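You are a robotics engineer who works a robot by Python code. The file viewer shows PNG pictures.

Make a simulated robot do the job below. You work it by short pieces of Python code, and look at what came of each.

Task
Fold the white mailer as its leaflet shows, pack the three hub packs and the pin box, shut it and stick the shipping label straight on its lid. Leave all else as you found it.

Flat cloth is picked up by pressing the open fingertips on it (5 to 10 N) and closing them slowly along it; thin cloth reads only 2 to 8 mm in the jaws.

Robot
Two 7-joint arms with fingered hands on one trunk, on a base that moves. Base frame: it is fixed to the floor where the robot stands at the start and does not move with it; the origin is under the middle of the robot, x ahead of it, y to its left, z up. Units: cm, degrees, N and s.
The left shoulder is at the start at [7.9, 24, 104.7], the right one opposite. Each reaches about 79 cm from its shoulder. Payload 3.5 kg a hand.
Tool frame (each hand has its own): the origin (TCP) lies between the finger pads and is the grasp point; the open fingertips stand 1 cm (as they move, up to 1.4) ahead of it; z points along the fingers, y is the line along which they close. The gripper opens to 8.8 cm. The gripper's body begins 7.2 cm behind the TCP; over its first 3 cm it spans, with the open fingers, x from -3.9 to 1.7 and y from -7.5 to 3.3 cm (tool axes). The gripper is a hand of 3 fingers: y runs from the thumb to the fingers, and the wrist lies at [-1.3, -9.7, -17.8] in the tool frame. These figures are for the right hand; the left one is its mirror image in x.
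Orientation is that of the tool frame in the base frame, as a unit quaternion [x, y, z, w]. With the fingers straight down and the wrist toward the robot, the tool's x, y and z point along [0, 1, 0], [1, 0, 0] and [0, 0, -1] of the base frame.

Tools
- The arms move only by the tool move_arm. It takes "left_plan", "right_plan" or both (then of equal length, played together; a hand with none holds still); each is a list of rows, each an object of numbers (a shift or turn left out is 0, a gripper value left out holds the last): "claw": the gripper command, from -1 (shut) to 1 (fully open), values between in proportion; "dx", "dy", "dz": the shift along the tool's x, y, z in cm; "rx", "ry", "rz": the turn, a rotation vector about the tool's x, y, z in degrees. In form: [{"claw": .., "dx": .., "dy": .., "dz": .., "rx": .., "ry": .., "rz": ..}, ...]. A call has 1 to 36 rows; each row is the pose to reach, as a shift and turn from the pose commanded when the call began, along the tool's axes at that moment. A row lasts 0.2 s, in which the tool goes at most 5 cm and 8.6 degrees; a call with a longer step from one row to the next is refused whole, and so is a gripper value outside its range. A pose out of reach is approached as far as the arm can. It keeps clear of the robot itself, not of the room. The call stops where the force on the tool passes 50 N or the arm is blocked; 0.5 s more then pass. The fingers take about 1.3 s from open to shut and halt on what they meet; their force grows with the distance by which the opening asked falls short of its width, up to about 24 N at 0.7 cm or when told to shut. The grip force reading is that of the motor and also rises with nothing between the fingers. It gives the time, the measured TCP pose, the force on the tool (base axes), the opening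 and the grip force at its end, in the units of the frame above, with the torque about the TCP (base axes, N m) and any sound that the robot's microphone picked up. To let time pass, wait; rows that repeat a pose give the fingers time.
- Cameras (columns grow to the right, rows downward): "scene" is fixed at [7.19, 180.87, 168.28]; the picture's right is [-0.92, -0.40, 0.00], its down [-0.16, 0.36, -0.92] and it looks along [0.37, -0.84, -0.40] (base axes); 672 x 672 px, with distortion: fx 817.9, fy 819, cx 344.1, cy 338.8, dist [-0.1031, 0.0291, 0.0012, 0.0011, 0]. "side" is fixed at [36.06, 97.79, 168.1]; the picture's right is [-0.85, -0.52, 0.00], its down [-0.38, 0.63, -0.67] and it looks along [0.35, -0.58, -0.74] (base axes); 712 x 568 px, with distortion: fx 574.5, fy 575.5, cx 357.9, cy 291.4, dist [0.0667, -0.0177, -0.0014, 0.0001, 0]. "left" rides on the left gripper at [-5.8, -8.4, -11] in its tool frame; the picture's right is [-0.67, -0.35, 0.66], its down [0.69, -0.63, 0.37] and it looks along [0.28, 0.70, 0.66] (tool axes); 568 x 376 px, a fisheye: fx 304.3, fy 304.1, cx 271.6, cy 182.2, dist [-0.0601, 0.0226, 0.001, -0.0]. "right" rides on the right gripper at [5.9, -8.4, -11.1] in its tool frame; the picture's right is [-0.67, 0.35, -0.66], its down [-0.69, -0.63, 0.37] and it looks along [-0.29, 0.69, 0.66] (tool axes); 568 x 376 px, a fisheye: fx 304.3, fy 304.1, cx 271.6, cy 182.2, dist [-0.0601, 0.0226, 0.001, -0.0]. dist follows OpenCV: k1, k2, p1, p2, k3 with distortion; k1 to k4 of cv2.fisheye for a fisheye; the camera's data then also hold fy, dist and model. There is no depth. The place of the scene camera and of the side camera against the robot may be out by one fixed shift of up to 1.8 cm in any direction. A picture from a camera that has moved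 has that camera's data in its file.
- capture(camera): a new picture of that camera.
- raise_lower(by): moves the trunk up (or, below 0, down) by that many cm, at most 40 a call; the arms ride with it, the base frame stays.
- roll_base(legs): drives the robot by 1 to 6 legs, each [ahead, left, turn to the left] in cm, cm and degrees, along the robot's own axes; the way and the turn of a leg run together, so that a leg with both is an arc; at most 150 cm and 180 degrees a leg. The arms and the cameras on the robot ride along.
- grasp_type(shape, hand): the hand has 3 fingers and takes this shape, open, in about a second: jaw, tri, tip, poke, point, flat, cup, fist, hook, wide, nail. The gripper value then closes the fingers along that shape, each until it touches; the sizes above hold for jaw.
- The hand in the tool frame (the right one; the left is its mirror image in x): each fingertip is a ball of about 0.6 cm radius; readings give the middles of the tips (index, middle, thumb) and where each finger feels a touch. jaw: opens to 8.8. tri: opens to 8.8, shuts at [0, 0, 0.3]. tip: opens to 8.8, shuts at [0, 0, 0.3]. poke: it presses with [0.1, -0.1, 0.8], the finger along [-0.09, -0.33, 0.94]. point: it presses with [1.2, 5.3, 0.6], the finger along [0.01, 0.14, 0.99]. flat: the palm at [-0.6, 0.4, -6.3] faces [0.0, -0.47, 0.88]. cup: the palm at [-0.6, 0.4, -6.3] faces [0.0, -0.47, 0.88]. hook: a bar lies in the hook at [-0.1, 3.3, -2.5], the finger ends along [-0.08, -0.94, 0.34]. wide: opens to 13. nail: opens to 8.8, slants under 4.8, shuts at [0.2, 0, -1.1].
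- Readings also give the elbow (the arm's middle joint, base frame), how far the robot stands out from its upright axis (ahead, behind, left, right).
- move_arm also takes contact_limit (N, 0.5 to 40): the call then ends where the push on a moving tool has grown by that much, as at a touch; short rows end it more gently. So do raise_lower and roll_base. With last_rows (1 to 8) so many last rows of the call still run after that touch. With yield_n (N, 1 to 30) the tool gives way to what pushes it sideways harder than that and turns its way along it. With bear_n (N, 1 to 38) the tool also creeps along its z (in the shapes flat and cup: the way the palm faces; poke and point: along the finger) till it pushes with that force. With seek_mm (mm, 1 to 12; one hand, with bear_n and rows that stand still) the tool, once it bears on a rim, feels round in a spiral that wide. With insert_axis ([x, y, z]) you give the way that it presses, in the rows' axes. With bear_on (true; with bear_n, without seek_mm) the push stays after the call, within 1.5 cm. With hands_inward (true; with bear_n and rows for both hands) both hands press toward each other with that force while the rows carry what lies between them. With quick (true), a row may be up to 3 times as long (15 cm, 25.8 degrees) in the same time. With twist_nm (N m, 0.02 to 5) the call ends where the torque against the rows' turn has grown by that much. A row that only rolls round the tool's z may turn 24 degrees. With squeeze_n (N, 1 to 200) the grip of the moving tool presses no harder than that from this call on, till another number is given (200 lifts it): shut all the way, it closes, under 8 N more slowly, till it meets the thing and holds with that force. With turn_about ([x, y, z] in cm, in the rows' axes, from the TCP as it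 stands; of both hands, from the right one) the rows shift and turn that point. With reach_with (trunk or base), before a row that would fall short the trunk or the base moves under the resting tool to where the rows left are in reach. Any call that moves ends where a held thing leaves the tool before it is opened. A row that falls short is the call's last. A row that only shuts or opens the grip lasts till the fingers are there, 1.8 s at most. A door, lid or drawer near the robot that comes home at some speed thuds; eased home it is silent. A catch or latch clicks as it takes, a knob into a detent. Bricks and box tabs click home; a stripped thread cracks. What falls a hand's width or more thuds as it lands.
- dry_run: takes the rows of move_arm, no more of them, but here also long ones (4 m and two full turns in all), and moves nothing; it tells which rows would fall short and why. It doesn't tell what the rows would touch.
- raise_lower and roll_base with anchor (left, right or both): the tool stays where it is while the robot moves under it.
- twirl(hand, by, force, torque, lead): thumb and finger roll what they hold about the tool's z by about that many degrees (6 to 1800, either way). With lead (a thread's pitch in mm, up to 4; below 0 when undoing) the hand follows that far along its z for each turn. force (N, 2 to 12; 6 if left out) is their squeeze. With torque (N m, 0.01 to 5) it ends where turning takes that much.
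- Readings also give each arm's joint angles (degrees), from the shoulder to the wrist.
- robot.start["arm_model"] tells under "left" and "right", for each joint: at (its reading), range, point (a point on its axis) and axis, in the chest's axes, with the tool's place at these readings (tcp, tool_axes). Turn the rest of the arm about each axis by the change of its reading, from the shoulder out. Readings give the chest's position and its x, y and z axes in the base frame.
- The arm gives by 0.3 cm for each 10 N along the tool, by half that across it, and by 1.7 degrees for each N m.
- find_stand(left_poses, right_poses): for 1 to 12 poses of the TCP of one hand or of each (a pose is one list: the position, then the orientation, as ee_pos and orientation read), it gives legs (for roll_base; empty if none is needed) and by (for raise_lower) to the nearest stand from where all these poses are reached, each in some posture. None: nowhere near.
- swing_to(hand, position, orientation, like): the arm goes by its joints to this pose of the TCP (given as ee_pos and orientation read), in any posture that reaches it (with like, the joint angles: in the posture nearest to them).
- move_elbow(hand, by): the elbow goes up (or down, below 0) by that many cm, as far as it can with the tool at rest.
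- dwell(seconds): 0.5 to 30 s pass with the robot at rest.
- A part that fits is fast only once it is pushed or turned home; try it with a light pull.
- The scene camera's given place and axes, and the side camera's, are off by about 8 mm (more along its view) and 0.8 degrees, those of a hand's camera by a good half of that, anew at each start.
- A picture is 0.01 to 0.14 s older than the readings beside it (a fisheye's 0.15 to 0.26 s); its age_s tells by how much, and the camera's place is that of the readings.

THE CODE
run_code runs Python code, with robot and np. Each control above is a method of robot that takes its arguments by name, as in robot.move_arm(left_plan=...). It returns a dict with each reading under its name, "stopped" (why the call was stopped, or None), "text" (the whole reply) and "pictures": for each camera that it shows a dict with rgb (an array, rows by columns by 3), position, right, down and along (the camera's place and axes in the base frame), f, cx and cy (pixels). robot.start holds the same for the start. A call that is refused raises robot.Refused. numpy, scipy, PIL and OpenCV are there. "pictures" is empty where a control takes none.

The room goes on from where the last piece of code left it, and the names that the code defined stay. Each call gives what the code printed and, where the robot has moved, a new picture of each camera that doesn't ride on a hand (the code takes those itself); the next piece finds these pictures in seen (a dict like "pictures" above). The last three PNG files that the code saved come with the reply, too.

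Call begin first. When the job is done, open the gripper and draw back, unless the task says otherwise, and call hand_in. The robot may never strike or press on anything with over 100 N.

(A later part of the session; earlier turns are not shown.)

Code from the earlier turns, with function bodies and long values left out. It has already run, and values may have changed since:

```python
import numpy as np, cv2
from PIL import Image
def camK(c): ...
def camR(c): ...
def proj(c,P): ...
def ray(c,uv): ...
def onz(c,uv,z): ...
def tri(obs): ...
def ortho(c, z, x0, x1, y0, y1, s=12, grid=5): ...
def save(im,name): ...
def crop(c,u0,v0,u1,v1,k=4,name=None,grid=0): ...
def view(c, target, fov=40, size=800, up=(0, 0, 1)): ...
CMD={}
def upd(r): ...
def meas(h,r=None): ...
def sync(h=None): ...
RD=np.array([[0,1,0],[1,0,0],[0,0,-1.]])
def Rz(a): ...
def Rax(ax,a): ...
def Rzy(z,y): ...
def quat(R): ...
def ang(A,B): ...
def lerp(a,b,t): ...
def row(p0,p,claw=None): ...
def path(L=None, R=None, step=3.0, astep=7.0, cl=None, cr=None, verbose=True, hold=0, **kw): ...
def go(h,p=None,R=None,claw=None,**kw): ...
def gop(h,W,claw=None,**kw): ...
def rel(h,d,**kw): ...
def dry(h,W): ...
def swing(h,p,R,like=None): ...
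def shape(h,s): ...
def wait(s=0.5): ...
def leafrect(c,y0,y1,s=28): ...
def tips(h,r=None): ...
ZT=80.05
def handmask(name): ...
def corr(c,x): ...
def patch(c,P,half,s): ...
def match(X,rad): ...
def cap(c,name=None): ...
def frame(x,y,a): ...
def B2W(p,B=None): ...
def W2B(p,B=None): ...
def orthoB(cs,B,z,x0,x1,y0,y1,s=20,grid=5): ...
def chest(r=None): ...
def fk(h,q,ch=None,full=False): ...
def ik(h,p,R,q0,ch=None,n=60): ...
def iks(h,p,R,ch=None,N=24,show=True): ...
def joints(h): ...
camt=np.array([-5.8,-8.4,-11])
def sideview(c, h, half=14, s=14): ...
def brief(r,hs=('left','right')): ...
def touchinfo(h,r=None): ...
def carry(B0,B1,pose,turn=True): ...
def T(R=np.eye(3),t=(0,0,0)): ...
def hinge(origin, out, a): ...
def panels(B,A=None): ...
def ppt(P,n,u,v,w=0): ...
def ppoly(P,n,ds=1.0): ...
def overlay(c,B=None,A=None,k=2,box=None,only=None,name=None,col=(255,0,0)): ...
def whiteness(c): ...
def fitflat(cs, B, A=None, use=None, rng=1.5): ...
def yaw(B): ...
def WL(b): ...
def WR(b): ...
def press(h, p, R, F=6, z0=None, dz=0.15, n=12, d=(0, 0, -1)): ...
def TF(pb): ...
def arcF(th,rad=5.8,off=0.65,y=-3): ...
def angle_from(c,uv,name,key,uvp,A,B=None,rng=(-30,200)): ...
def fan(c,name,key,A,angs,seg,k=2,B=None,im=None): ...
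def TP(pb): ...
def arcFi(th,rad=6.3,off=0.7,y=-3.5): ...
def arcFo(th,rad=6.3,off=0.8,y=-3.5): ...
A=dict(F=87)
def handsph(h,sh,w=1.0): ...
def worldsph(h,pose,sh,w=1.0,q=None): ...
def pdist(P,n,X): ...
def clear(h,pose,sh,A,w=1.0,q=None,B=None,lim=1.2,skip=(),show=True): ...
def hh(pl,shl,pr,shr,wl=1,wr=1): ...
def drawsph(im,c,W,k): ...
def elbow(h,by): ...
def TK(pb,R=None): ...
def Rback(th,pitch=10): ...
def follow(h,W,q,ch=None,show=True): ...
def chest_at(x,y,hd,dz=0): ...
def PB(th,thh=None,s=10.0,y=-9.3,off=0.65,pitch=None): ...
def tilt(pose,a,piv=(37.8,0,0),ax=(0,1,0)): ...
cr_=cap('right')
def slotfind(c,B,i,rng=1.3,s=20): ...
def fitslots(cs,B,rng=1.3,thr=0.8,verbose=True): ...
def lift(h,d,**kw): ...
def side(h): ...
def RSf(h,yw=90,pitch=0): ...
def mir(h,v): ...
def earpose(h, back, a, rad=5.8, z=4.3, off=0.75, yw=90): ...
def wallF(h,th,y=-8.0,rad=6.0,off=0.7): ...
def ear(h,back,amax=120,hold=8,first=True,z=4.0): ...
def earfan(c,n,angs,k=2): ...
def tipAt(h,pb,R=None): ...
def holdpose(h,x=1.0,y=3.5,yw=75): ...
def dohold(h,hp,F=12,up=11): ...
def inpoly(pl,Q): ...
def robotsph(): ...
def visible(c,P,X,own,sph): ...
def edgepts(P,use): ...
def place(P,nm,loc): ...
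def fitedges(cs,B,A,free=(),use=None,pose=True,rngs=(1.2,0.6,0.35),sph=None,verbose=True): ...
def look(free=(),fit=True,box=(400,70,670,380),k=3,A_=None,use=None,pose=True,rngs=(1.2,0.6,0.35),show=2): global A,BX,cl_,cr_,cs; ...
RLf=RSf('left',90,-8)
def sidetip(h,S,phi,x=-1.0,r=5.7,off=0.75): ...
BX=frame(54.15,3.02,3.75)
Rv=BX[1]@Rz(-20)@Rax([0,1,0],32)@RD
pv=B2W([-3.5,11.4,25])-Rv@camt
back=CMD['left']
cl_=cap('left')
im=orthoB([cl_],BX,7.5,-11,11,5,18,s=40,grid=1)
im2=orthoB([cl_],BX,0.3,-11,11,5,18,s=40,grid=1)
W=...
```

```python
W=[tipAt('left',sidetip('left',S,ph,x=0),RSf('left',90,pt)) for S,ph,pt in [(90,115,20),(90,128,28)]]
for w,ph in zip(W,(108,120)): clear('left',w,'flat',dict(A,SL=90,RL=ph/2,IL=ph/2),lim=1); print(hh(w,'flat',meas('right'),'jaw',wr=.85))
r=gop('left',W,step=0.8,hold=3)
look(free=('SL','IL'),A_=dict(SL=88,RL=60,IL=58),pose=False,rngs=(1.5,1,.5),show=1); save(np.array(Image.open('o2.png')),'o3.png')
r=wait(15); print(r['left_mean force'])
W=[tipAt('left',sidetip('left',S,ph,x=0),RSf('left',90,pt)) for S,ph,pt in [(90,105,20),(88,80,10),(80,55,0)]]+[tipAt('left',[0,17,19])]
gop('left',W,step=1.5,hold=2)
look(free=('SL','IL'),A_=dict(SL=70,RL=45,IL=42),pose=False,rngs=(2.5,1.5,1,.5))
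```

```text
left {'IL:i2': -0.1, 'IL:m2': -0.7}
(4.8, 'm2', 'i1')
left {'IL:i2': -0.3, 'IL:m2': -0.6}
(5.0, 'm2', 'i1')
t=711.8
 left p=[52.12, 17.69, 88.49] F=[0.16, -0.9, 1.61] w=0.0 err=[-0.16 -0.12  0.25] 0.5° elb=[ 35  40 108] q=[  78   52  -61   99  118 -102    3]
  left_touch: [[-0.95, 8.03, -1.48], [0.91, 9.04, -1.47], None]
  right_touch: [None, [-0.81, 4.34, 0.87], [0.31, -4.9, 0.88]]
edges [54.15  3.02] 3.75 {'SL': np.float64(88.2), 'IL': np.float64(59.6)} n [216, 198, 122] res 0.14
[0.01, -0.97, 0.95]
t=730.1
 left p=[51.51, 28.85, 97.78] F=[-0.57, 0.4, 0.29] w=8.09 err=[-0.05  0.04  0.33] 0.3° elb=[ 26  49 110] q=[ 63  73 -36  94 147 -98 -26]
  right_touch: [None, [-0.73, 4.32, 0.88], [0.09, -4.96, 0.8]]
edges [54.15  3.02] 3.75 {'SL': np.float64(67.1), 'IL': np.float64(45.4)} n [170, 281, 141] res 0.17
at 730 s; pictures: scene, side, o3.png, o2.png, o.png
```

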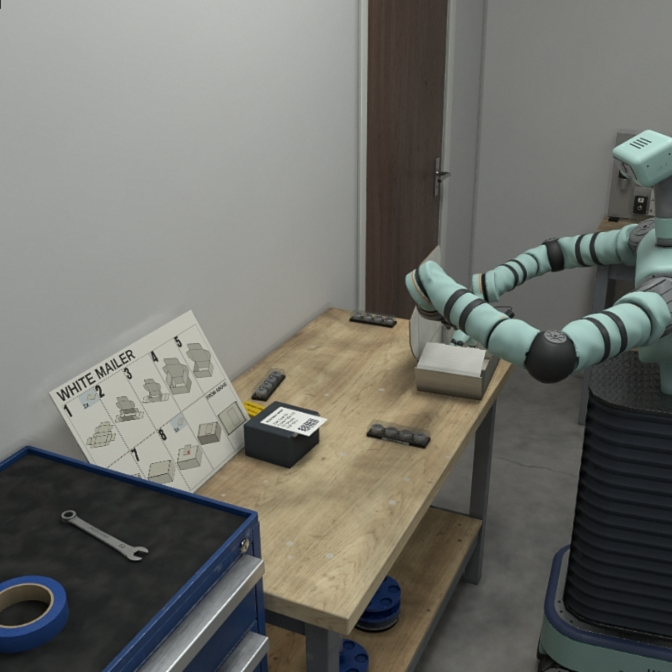

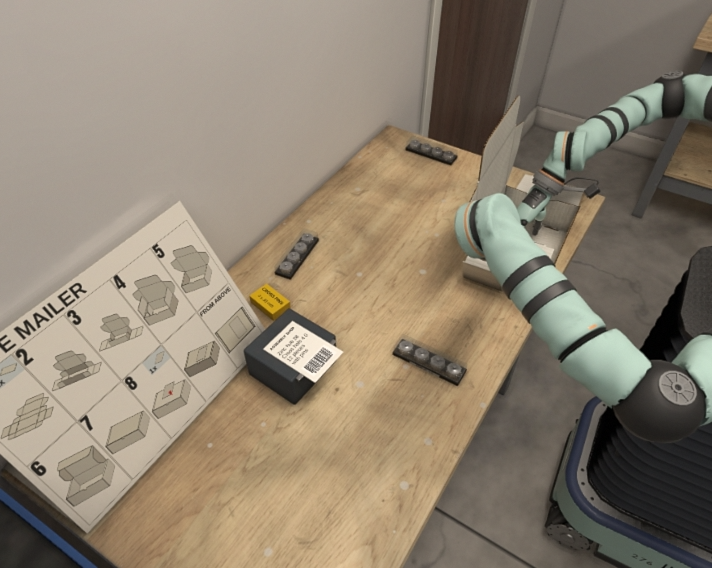

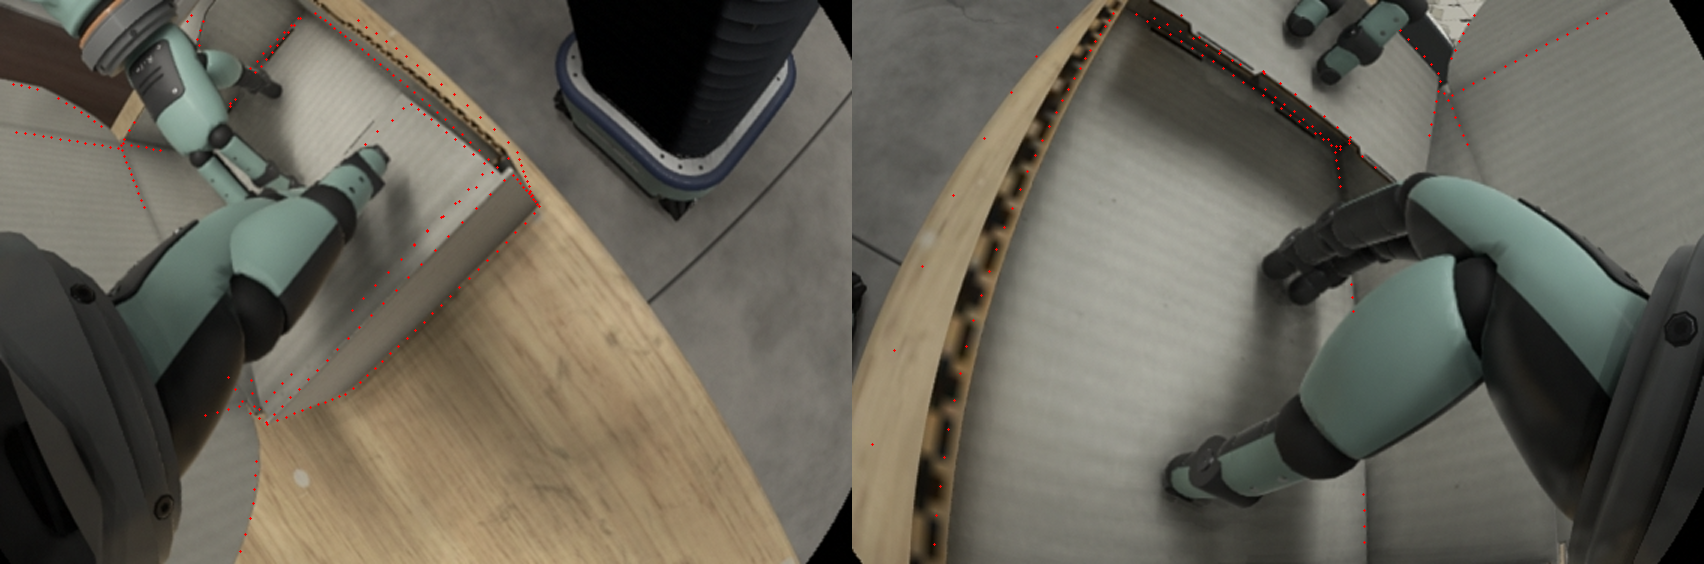

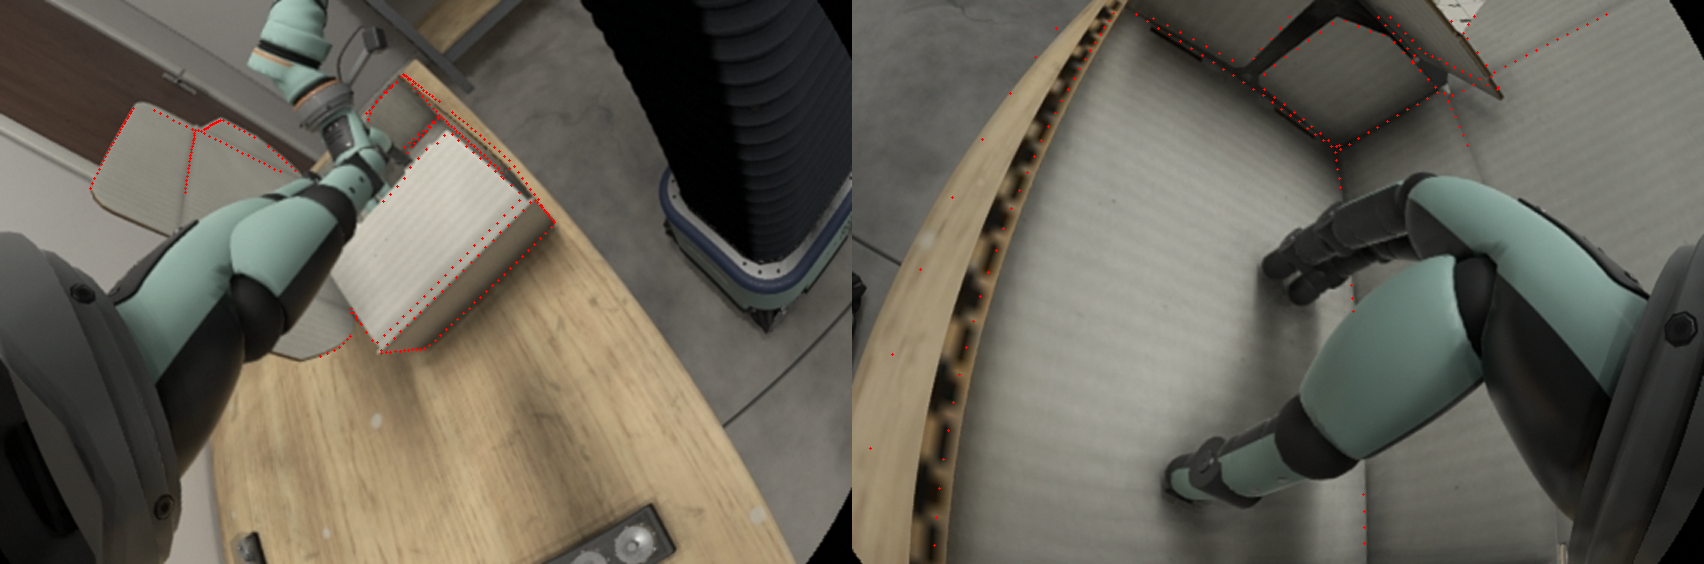

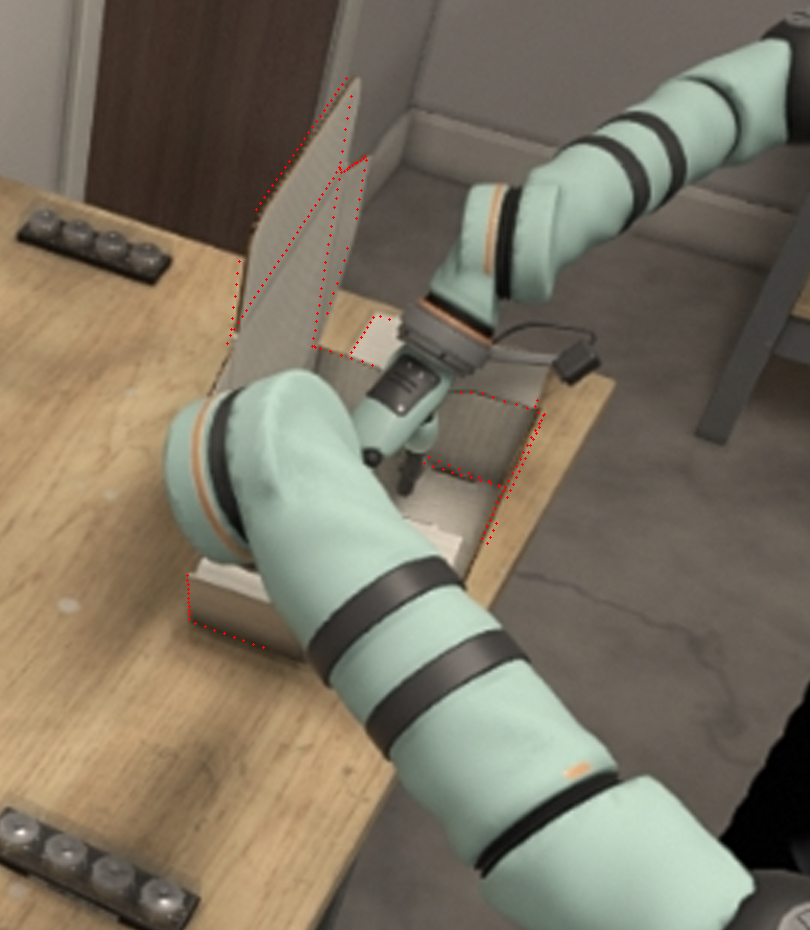

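```python
A.update(F=88,K=87.5,SL=68,RL=45,IL=45)
def gopc(h,W,step=0.8,astep=4,hold=2,verbose=True,**kw):
    # waypoints (p,R,claw), claw interpolated
    rows=[]; prev=CMD[h]; c0=CL.get(h,W[0][2]); last=c0
    for p,R,c in W:
        k=max(1,int(np.ceil(np.linalg.norm(p-prev[0])/step)),int(np.ceil(ang(R,prev[1])/astep)))
        for j in range(1,k+1):
            cj=c0+(c-c0)*j/k
            if abs(cj-last)>=0.075 or (j==k and c<=-1): last=cj
            rows.append(row(CMD[h],lerp(prev,(p,R),j/k),last))
        prev=(p,R); c0=c
    rows+=[rows[-1]]*hold; assert len(rows)<=36,len(rows)
    r=upd(robot.move_arm(**{h+'_plan':rows},**kw)); CL[h]=last
    if r['stopped'] or any(k.startswith(h+' hand out of reach') for k in r): sync(h)
    else: CMD[h]=prev
    if verbose: brief(r,[h])
    return r
CL={}
def pinchpose(h,S,phi,zt=None,sep=None,pitch=None,x=0.0,r=5.4,yw=90,yt=12.6):
    F=sidetip(h,S,phi,x=x,r=r,off=0.72); f=np.array([abs(F[1]),F[2]])
    if zt is not None: t=np.array([yt,zt])
    else: t=f+sep*np.array([np.cos(np.radians(pitch)),np.sin(np.radians(pitch))])
    d=t-f; sep=np.linalg.norm(d); pitch=np.degrees(np.arctan2(d[1],d[0])); R=RSf(h,yw,pitch); m=(t+f)/2
    return (B2W([x,side(h)*m[0],m[1]])-R[:,2]*0.27,R,float(np.clip((sep-1.25)/4.4-1,-1,1)))
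def pinchseq(h): return [(68,84,pinchpose(h,68,82,sep=9.2,pitch=-25)),(78,95,pinchpose(h,78,95,sep=9.2,pitch=-25)),(87,108,pinchpose(h,87,108,zt=4.9,yt=12.9)),(90,125,pinchpose(h,90,125,zt=4.7)),(90,143,pinchpose(h,90,143,zt=4.1)),(90,160,pinchpose(h,90,160,zt=3.3)),(90,172,pinchpose(h,90,172,zt=3.0)),(90,180,pinchpose(h,90,180,zt=2.9))]
PS=pinchseq('left')
for S,ph,w in PS:
    print(S,ph,W2B(w[0]).round(1),round(w[2],2),hh(w[:2],'jaw',meas('right'),'jaw',(w[2]+1)/2,.85),end=' '); clear('left',w[:2],'jaw',dict(A,SL=S,RL=ph/2,IL=ph/2),w=(w[2]+1)/2,lim=0.6)
follow('left',[w[:2] for S,ph,w in PS],joints('left'));
```

```text
68 84 [-0.  14.5  9.7] 0.81 (10.4, 'm2', 'i1') left {'IL:i2': 0.3, 'IL:m2': 0.2}
78 95 [-0.  12.1  8.1] 0.81 (7.5, 'm2', 'i1') left {'IL:i2': 0.1, 'IL:m2': -0.0}
87 108 [-0.   9.7  6.6] 0.35 (5.6, 'm2', 'i1') left {'SL:t2': 0.1, 'IL:i2': 0.0, 'IL:m2': -0.0}
90 125 [0.  9.5 5.5] 0.15 (5.0, 'm1', 'i1') left {'SL:t2': 0.1, 'IL:i2': 0.0, 'IL:m2': -0.0}
90 143 [ 0.  10.   4.5] -0.09 (4.8, 'm1', 'i1') left {'SL:t1': 0.3, 'SL:t2': 0.0, 'RL:t1': 0.3, 'RL:t2': 0.5, 'IL:i2': -0.0, 'IL:m2': -0.1}
90 160 [-0.  10.6  3.6] -0.39 (5.3, 'm1', 'm1') left {'SL:t1': 0.3, 'SL:t2': 0.0, 'RL:t1': 0.3, 'IL:i2': -0.1, 'IL:m2': -0.1}
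90 172 [ 0.  11.1  3.2] -0.62 (5.7, 'm1', 'm1') left {'SL:t1': 0.3, 'SL:t2': 0.0, 'RL:t1': 0.3, 'IL:i2': -0.1, 'IL:m2': -0.1}
90 180 [-0.  11.5  3. ] -0.79 (6.0, 'm1', 'm1') left {'FL:i2': -0.1, 'KL:i2': 0.5, 'KL:m2': -0.1, 'SL:i2': 0.6, 'SL:m2': 0.6, 'SL:t1': 0.2, 'SL:t2': 0.0, 'RL:t1': 0.2, 'IL:i2': -0.1, 'IL:m2': -0.1}
   [ 46.  49. -23.  90. 137. -86. -38.] err 0.0 mg 27 elb [27. 44. 96.]
   [ 44.  42. -21.  90. 131. -88. -35.] err 0.0 mg 33 elb [27. 41. 94.]
   [ 44.  37. -21.  90. 124. -89. -33.] err 0.0 mg 40 elb [28. 39. 92.]
   [ 50.  39. -28.  92. 117. -91. -24.] err 0.0 mg 47 elb [30. 39. 95.]
   [ 53.  40. -33.  92. 113. -92. -19.] err 0.0 mg 51 elb [31. 39. 96.]
   [ 53.  41. -35.  92. 112. -92. -19.] err 0.0 mg 52 elb [31. 40. 96.]
   [ 55.  42. -38.  92. 111. -93. -17.] err 0.0 mg 52 elb [31. 40. 97.]
   [ 58.  43. -41.  92. 111. -93. -15.] err 0.0 mg 52 elb [32. 40. 98.]
at 730 s; pictures: none, as the robot has not moved
```

```python
shape('left','jaw'); CL['left']=1.0
w0=PS[0][2]
go('left',w0[0]+[0,0,5],w0[1],claw=0.81); CL['left']=0.81
gopc('left',[w0],step=1.5,verbose=False)
r=gopc('left',[PS[i][2] for i in (1,2)],step=0.6)
r=gopc('left',[PS[i][2] for i in (3,4)],step=0.5); print(W2B(tips('left')).round(2),r['left_finger_force'])
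look(free=('SL','IL'),A_=dict(SL=90,RL=70,IL=70),pose=False,rngs=(1.5,1,.5))
```

```text
left jaw [[-0.49, 4.85, 0.35], [0.83, 5.38, 0.23], [-0.97, -4.38, 0.27]] None
t=732.3
 left p=[52.8, 17.41, 94.76] F=[-0.3, 0.8, 0.2] w=8.04 err=[-0.4  -0.12 -0.02] 0.3° elb=[ 28  46 101] q=[ 52  58 -30  95 144 -80 -36]
  right_touch: [None, [-0.79, 4.33, 0.9], [0.41, -5.02, 0.81]]
t=736.6
 left p=[53.52, 12.78, 86.71] F=[-0.47, 3.52, 2.74] w=6.85 err=[0.01 0.06 0.08] 0.1° elb=[28 42 97] q=[ 49  48 -34  92 131 -74 -41]
  left_touch: [None, [0.87, 3.99, 0.78], None]
  right_touch: [None, [-0.74, 4.32, 0.9], [0.13, -5.18, 0.76]]
t=738.9
 left p=[53.34, 12.91, 84.88] F=[1.12, -0.19, 1.61] w=4.12 err=[-0.16 -0.09  0.32] 0.2° elb=[ 31  42 100] q=[ 60  50 -46  95 118 -78 -24]
  left_touch: [None, [1.01, 2.7, 0.78], [0.01, -1.6, 0.34]]
  right_touch: [None, [-0.84, 4.25, 0.95], [0.12, -5.13, 0.71]]
[[-0.65  6.82  4.69]
 [ 0.83  6.92  4.7 ]
 [-0.13 12.05  4.51]] 6.3
edges [54.15  3.02] 3.75 {'SL': np.float64(92.9), 'IL': np.float64(70.3)} n [250, 242, 80] res 0.12
at 739 s; pictures: scene, side, o2.png, o.png
```

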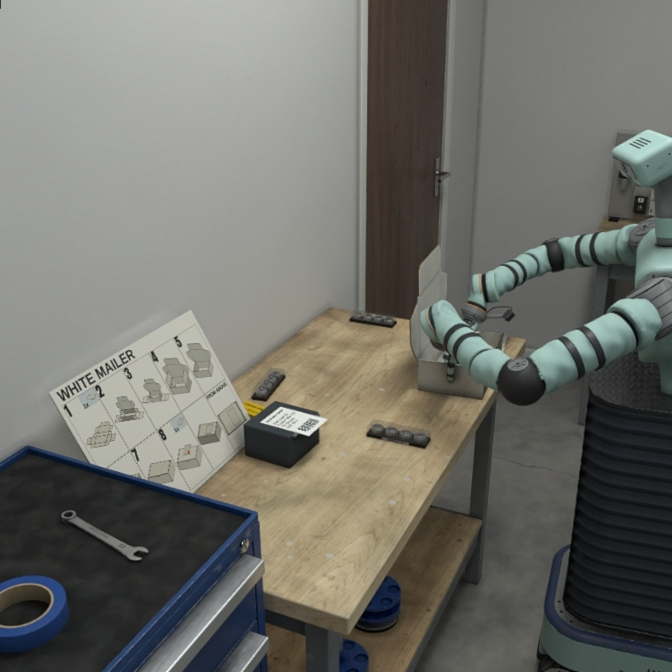

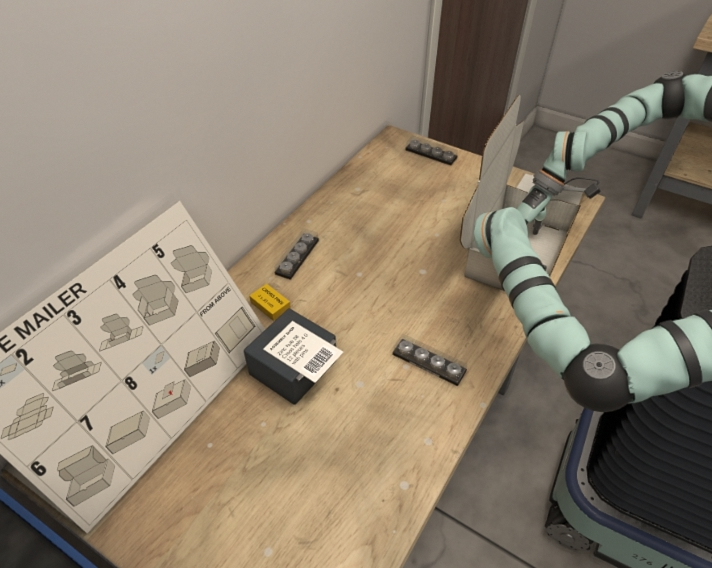

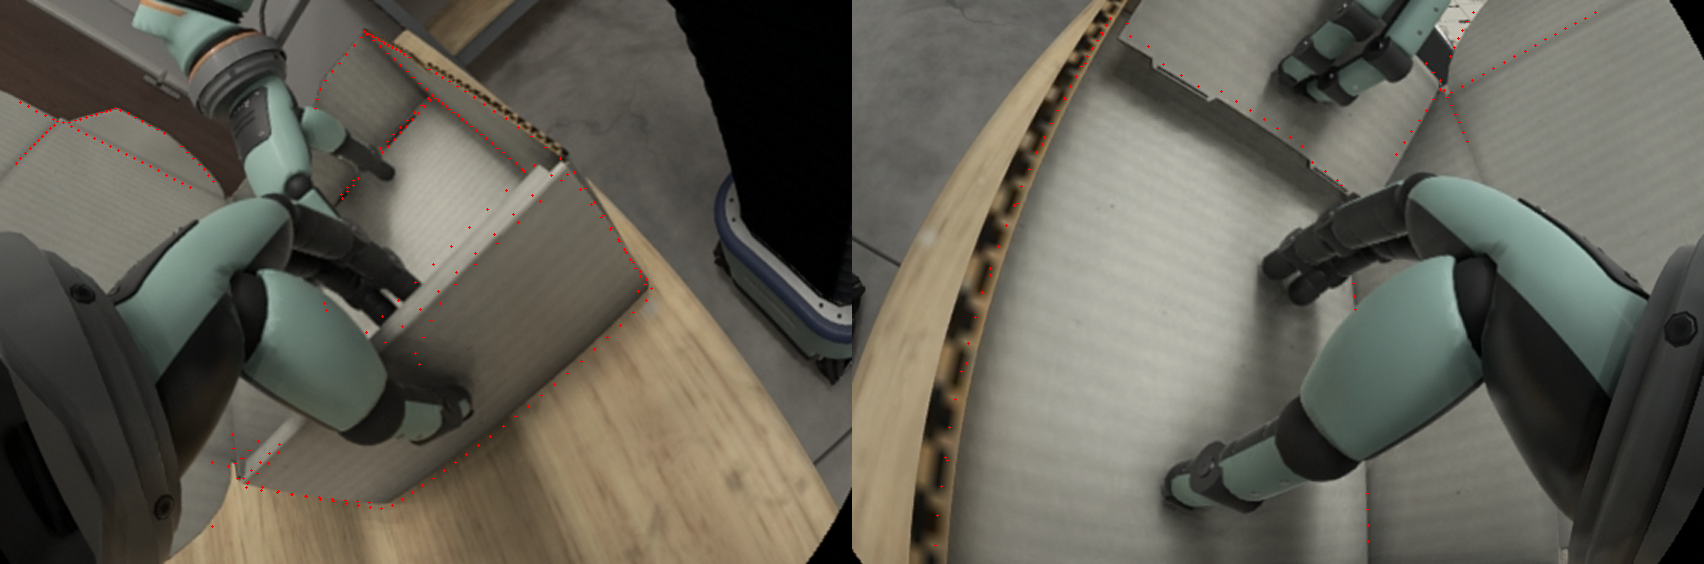

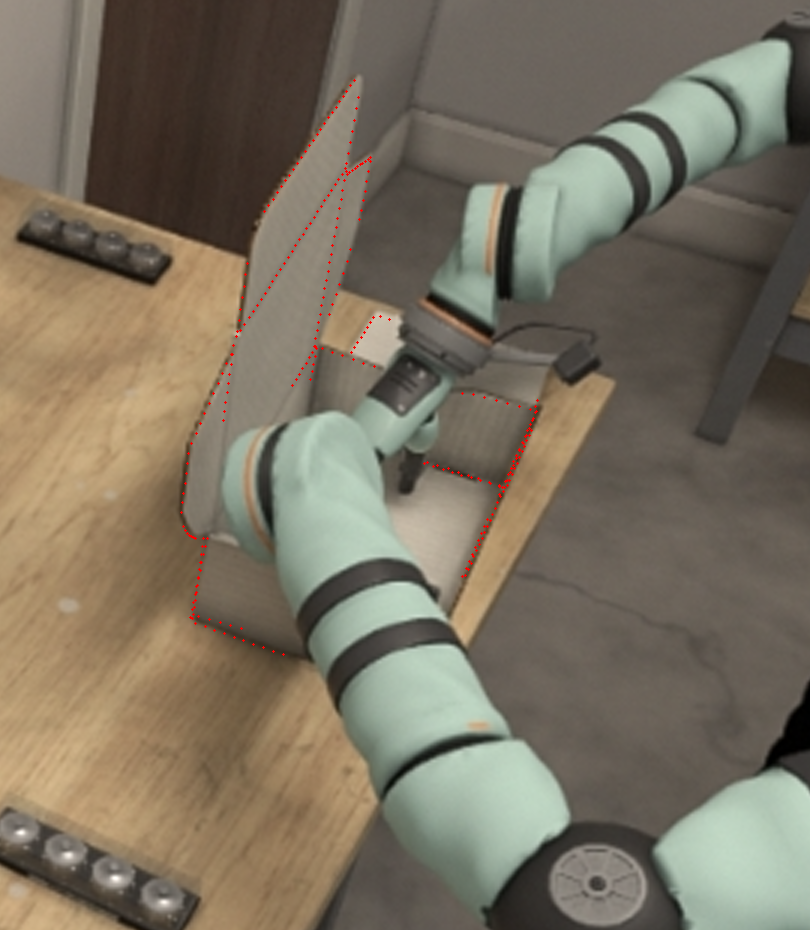

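```python
for S,ph,zt in [(90,160,3.4),(90,172,3.1),(90,181,3.0)]:
    r=gopc('left',[pinchpose('left',S,ph,zt=zt,yt=12.7)],step=0.35,hold=3); print(W2B(tips('left')).round(2).tolist(),r['left_finger_force'])
look(fit=False,A_=dict(SL=90,RL=90,IL=88))
crop(cr_,150,0,450,170,5,'o3.png');
```

```text
t=740.8
 left p=[53.44, 13.59, 83.93] F=[-1.81, 3.41, 5.05] w=2.81 err=[-0.01 -0.08  0.25] 0.3° elb=[ 32  42 101] q=[ 61  49 -49  94 116 -80 -22]
  left_touch: [None, [1.0, 1.77, 0.41], [-0.02, -0.9, 0.24]]
  right_touch: [None, [-0.85, 4.31, 0.85], [0.05, -5.15, 0.7]]
[[-0.51, 8.11, 3.54], [0.85, 8.54, 3.7], [0.02, 12.12, 3.72]] 1.1
t=742.3
 left p=[53.41, 14.09, 83.89] F=[1.51, -2.09, 7.15] w=2.32 err=[-0.01 -0.08  0.6 ] 0.7° elb=[ 32  42 101] q=[ 63  50 -51  94 114 -82 -19]
  left_touch: [[-0.4, 1.8, 0.36], [0.97, 1.84, 0.65], [0.05, -0.64, 0.1]]
  right_touch: [None, [-0.83, 4.31, 0.87], [0.03, -5.06, 0.73]]
[[-0.44, 9.12, 3.54], [0.87, 9.13, 3.47], [-0.07, 12.21, 3.8]] 19.4
t=743.5
 left p=[53.26, 13.94, 83.84] F=[3.57, -8.94, 10.45] w=2.24 err=[-0.13 -0.63  0.71] 1.3° elb=[ 33  41 102] q=[ 66  49 -53  95 113 -84 -15]
  left_touch: [[-0.56, 1.72, 0.41], [0.97, 1.93, 0.81], [-0.01, -0.69, 0.13]]
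  right_touch: [None, [-0.73, 4.41, 0.85], [0.18, -5.12, 0.62]]
[[-0.6, 9.01, 3.35], [0.67, 8.89, 3.3], [-0.21, 12.07, 3.81]] 23.7
at 744 s; pictures: scene, side, o2.png, o.png, o3.png
```

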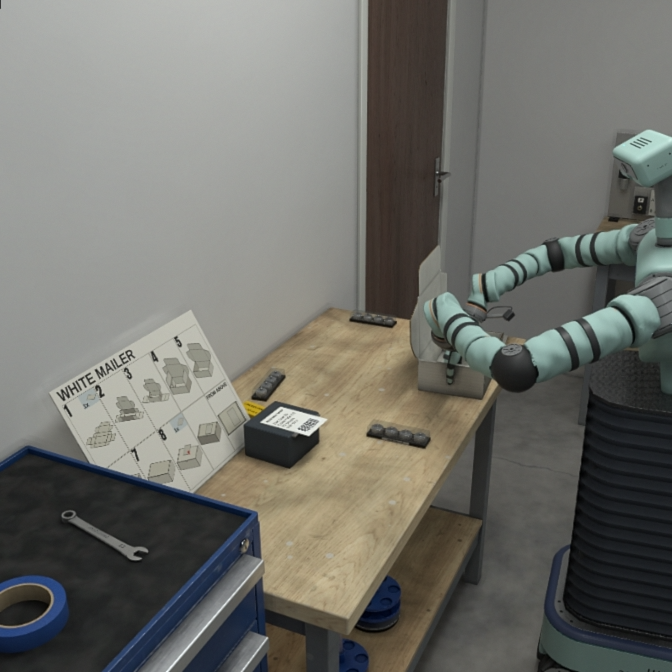

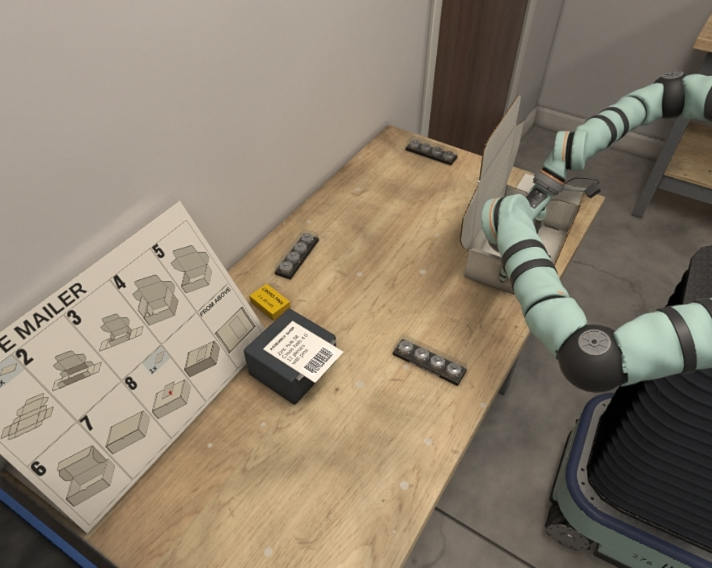

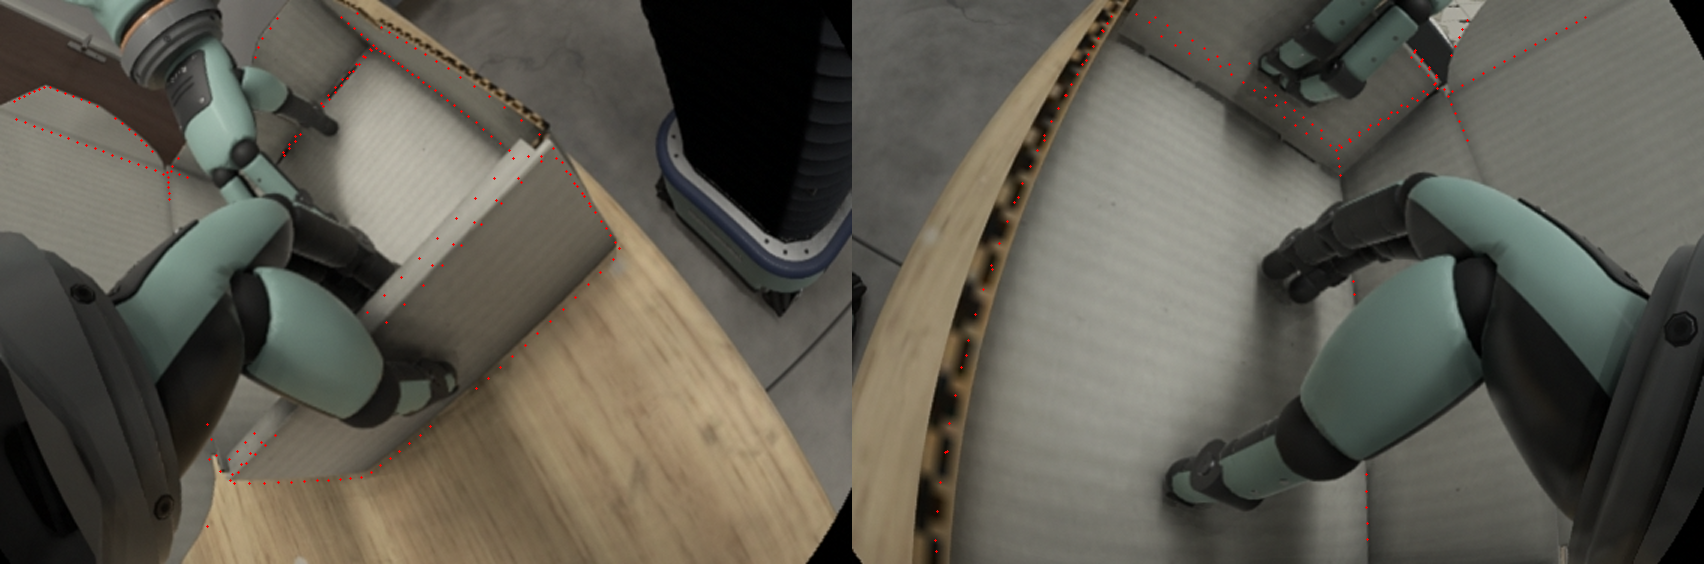

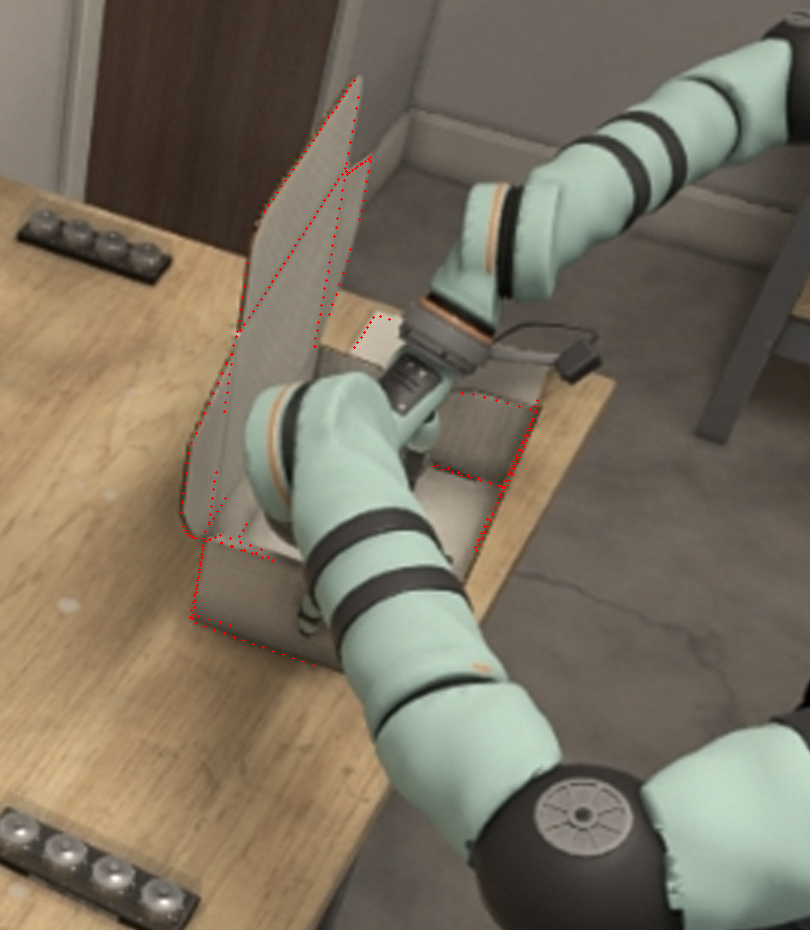

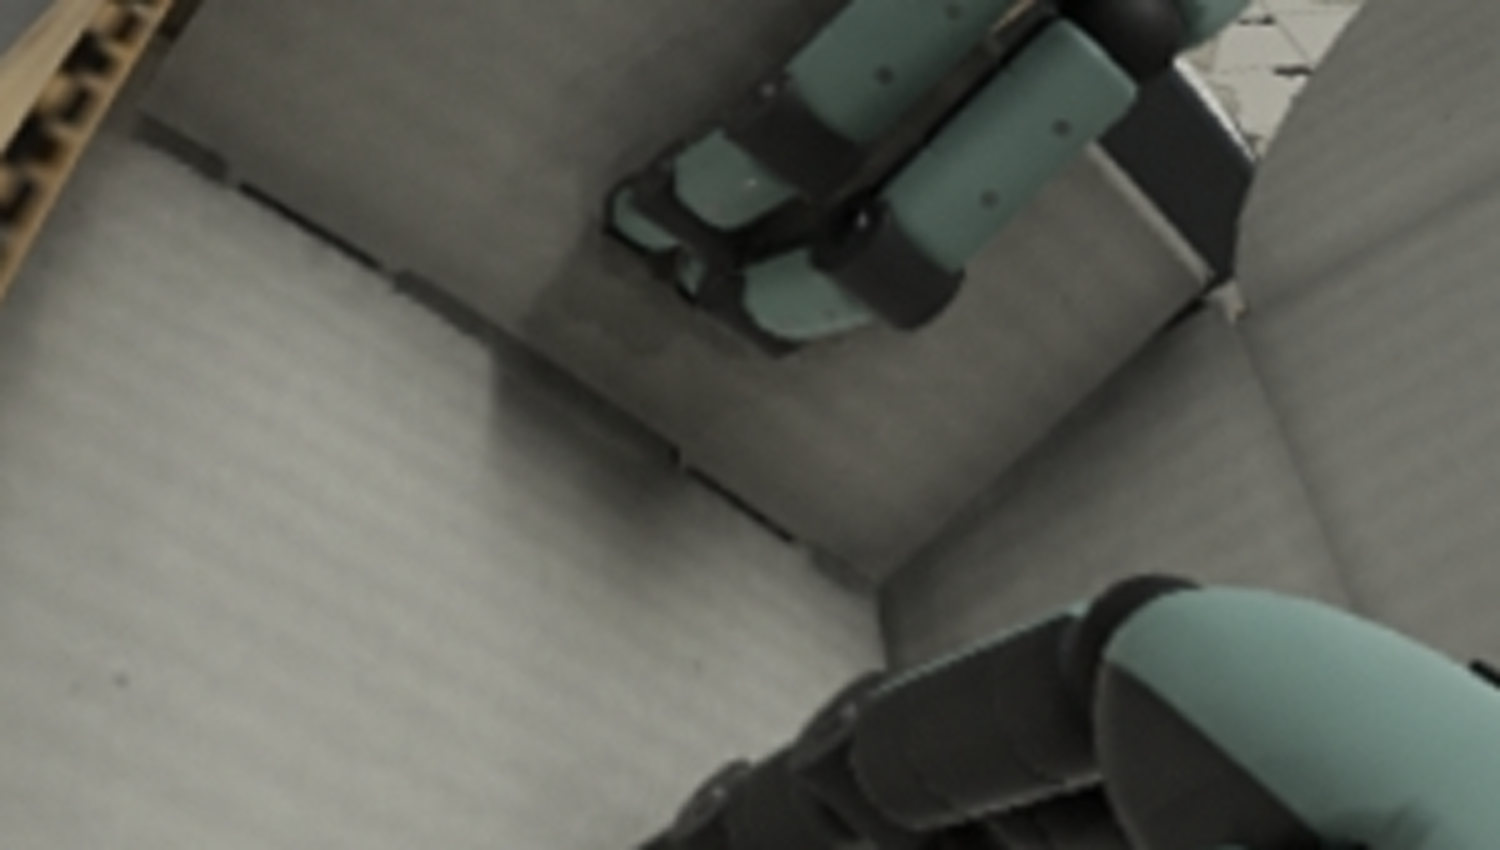

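```python
print(W2B(onz(cr_,[(212,45.6),(298,101)],ZT+0.27)))
for i in range(4):
    r=go('left',CMD['left'][0]+BX[1]@[0,-0.12 if i<2 else 0,0.3],hold=3); print(W2B(tips('left')).round(2).tolist(),r['left_finger_force'],r['right_mean force'])
    if r['left_mean force'][2]<-3 or r['left_width']<1.5: break
cr_=cap('right'); crop(cr_,150,0,450,170,5,'o3.png');
```

```text
[[-4.0148      8.4635797   0.27      ]
 [ 4.14816431  8.55228169  0.27      ]]
t=744.4
 left p=[53.29, 13.96, 83.88] F=[1.37, -7.53, 4.7] w=2.23 err=[-0.11 -0.49  0.45] 0.8° elb=[ 33  41 102] q=[ 66  49 -54  94 113 -84 -15]
  left_touch: [[-0.57, 1.65, 0.4], [0.99, 1.91, 0.81], [-0.09, -0.68, 0.13]]
  right_touch: [None, [-0.83, 4.42, 0.9], [0.21, -5.11, 0.71]]
[[-0.62, 9.05, 3.33], [0.71, 8.92, 3.32], [-0.18, 12.09, 3.86]] 23.7 [-0.3, -0.04, 12.93]
t=745.3
 left p=[53.3, 13.97, 83.89] F=[-0.26, -6.23, 1.99] w=2.24 err=[-0.11 -0.36  0.16] 0.7° elb=[ 33  41 103] q=[ 66  49 -54  94 114 -84 -15]
  left_touch: [[-0.47, 1.7, 0.4], [1.08, 1.85, 0.77], [0.0, -0.71, 0.11]]
  right_touch: [None, [-0.74, 4.36, 0.91], [0.22, -5.13, 0.69]]
[[-0.61, 9.06, 3.34], [0.72, 8.93, 3.33], [-0.17, 12.1, 3.87]] 24.0 [-0.29, -0.03, 13.02]
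t=746.2
 left p=[53.44, 14.14, 83.89] F=[0.72, -3.92, 0.09] w=2.13 err=[ 0.03 -0.19 -0.14] 0.4° elb=[ 33  41 103] q=[ 66  49 -54  94 114 -85 -14]
  left_touch: [[-0.56, 1.66, 0.38], [0.93, 1.75, 0.65], [-0.01, -0.64, 0.16]]
  right_touch: [None, [-0.8, 4.39, 0.94], [0.18, -5.18, 0.68]]
[[-0.54, 9.3, 3.3], [0.86, 9.19, 3.26], [-0.05, 12.16, 3.81]] 24.1 [-0.37, -0.14, 13.4]
t=747.9
 left p=[53.4, 14.25, 84.39] F=[0.77, -0.64, 0.11] w=1.99 err=[-0.01 -0.08  0.06] 0.3° elb=[ 33  41 103] q=[ 67  50 -54  95 114 -85 -14]
  left_touch: [[-0.53, 1.53, 0.39], [1.06, 1.59, 0.57], [0.02, -0.57, 0.06]]
  right_touch: [[0.72, 4.53, 0.93], [-0.67, 4.45, 0.91], [0.26, -5.1, 0.65]]
[[-0.43, 9.55, 3.85], [0.92, 9.39, 3.73], [0.06, 12.26, 4.22]] 23.9 [-1.07, -1.33, 15.79]
at 748 s; pictures: scene, side, o3.png
```

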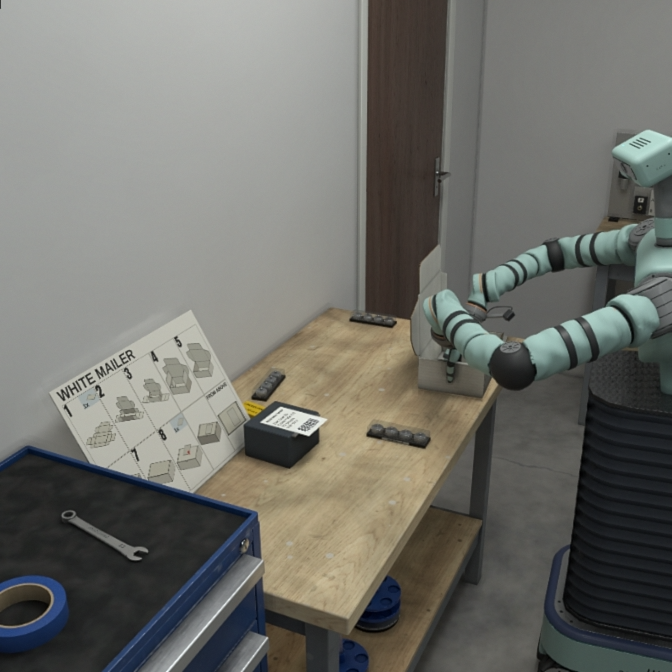

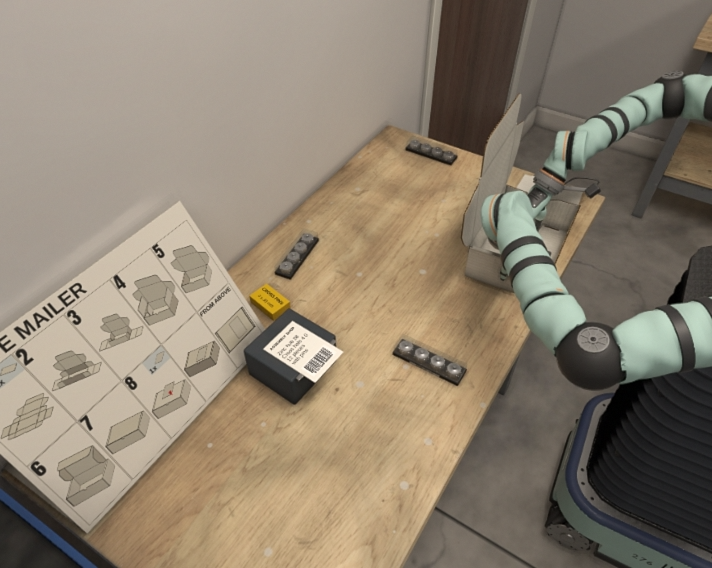

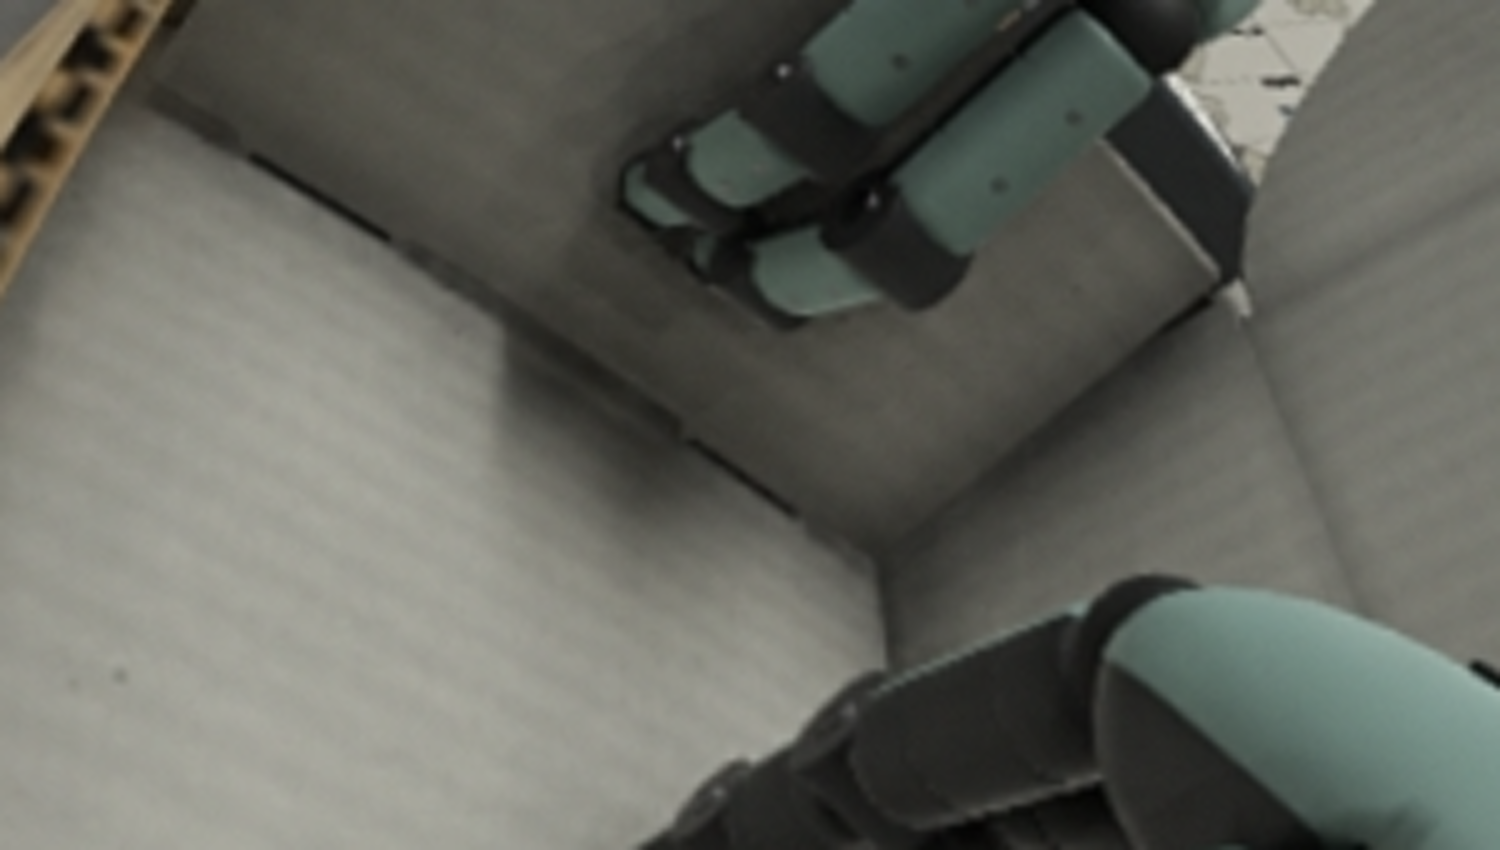

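```python
R0=RSf('left',90,0)
r=gopc('left',[(B2W([0,10.55,3.6]),R0,-0.3)],step=0.5,hold=2)
r=gopc('left',[(B2W([0,10.3,1.75]),R0,-0.3)],step=0.5,hold=2); print(W2B(tips('left')).round(2).tolist())
cr_=cap('right'); a=crop(cr_,150,0,450,170,4)
for y,c in [(10.7,-0.5),(11.0,-0.65),(11.3,-0.8),(11.5,-1)]:
    r=gopc('left',[(B2W([0,y,1.9]),R0,c)],step=0.3,hold=4); print(W2B(tips('left')).round(2).tolist(),r['left_finger_force'])
cr_=cap('right'); save(np.vstack([a,crop(cr_,150,0,450,170,4)]),'o3.png')
```

```text
t=751.5
 left p=[53.42, 13.59, 83.9] F=[-0.09, 0.45, 0.15] w=3.04 err=[-0.04  0.04  0.25] 0.4° elb=[ 32  41 100] q=[ 61  49 -48  94 116 -79 -22]
  right_touch: [None, [-0.87, 4.42, 0.88], [0.19, -5.09, 0.76]]
t=752.8
 left p=[53.33, 13.27, 82.05] F=[0.57, 1.12, 1.59] w=3.04 err=[-0.15 -0.03  0.25] 0.3° elb=[ 32  41 100] q=[ 59  48 -49  93 114 -78 -24]
  left_touch: [None, None, [-0.76, -1.72, -5.94]]
  right_touch: [None, [-0.8, 4.41, 0.89], [0.25, -5.13, 0.66]]
[[-0.65, 8.15, 1.74], [0.84, 8.23, 1.68], [-0.08, 12.5, 1.73]]
t=754.7 STOP=stopped in row 6 (left hand): the held thing left the tool; the commanded pose is now the measured one
 left p=[53.36, 13.53, 82.06] F=[-0.31, 3.8, -0.15] w=2.13 err=[0. 0. 0.] 0.0° elb=[ 32  42 100] q=[ 59  49 -49  93 114 -78 -24]
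  right_touch: [None, [-0.84, 4.5, 1.03], [0.06, -4.74, 0.8]]
[[-0.64, 8.84, 1.69], [0.89, 8.9, 1.75], [-0.12, 12.46, 1.73]] 0.1
t=757.2
 left p=[53.38, 14.22, 81.96] F=[0.08, -0.81, 0.52] w=1.65 err=[-0.05  0.22  0.01] 0.3° elb=[ 31  42 100] q=[ 59  49 -48  93 115 -78 -25]
  left_touch: [[-0.52, 1.04, 0.44], [0.95, 0.97, 0.27], [0.07, -0.69, 0.2]]
  right_touch: [None, [-0.69, 4.46, 0.97], [0.25, -4.82, 0.79]]
[[-0.54, 9.87, 1.63], [0.85, 9.83, 1.57], [-0.1, 12.41, 1.69]] 5.4
t=758.9
 left p=[53.41, 14.44, 81.9] F=[-0.15, -1.5, 0.2] w=1.35 err=[-0.    0.14 -0.05] 0.3° elb=[ 31  42 100] q=[ 58  49 -48  93 116 -78 -26]
  left_touch: [[-0.49, 0.85, 0.4], [0.94, 0.96, 0.3], [0.01, -0.62, 0.23]]
  right_touch: [None, None, [0.28, -4.77, 0.8]]
[[-0.46, 10.15, 1.57], [0.89, 10.15, 1.54], [0.04, 12.49, 1.61]] 7.7
t=761.1
 left p=[53.36, 14.6, 82.03] F=[-0.23, 0.04, -0.09] w=1.04 err=[-0.04  0.1   0.08] 0.4° elb=[ 31  42 100] q=[ 58  50 -48  93 116 -78 -26]
  left_touch: [[-0.12, 0.59, 0.25], [0.78, 0.65, 0.19], [0.08, -0.23, 0.1]]
  right_touch: [None, [-0.73, 4.5, 1.08], [0.0, -4.34, 0.79]]
[[-0.11, 10.71, 1.73], [0.85, 10.62, 1.84], [0.02, 12.3, 1.83]] 24.2
at 761 s; pictures: scene, side, o3.png
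```

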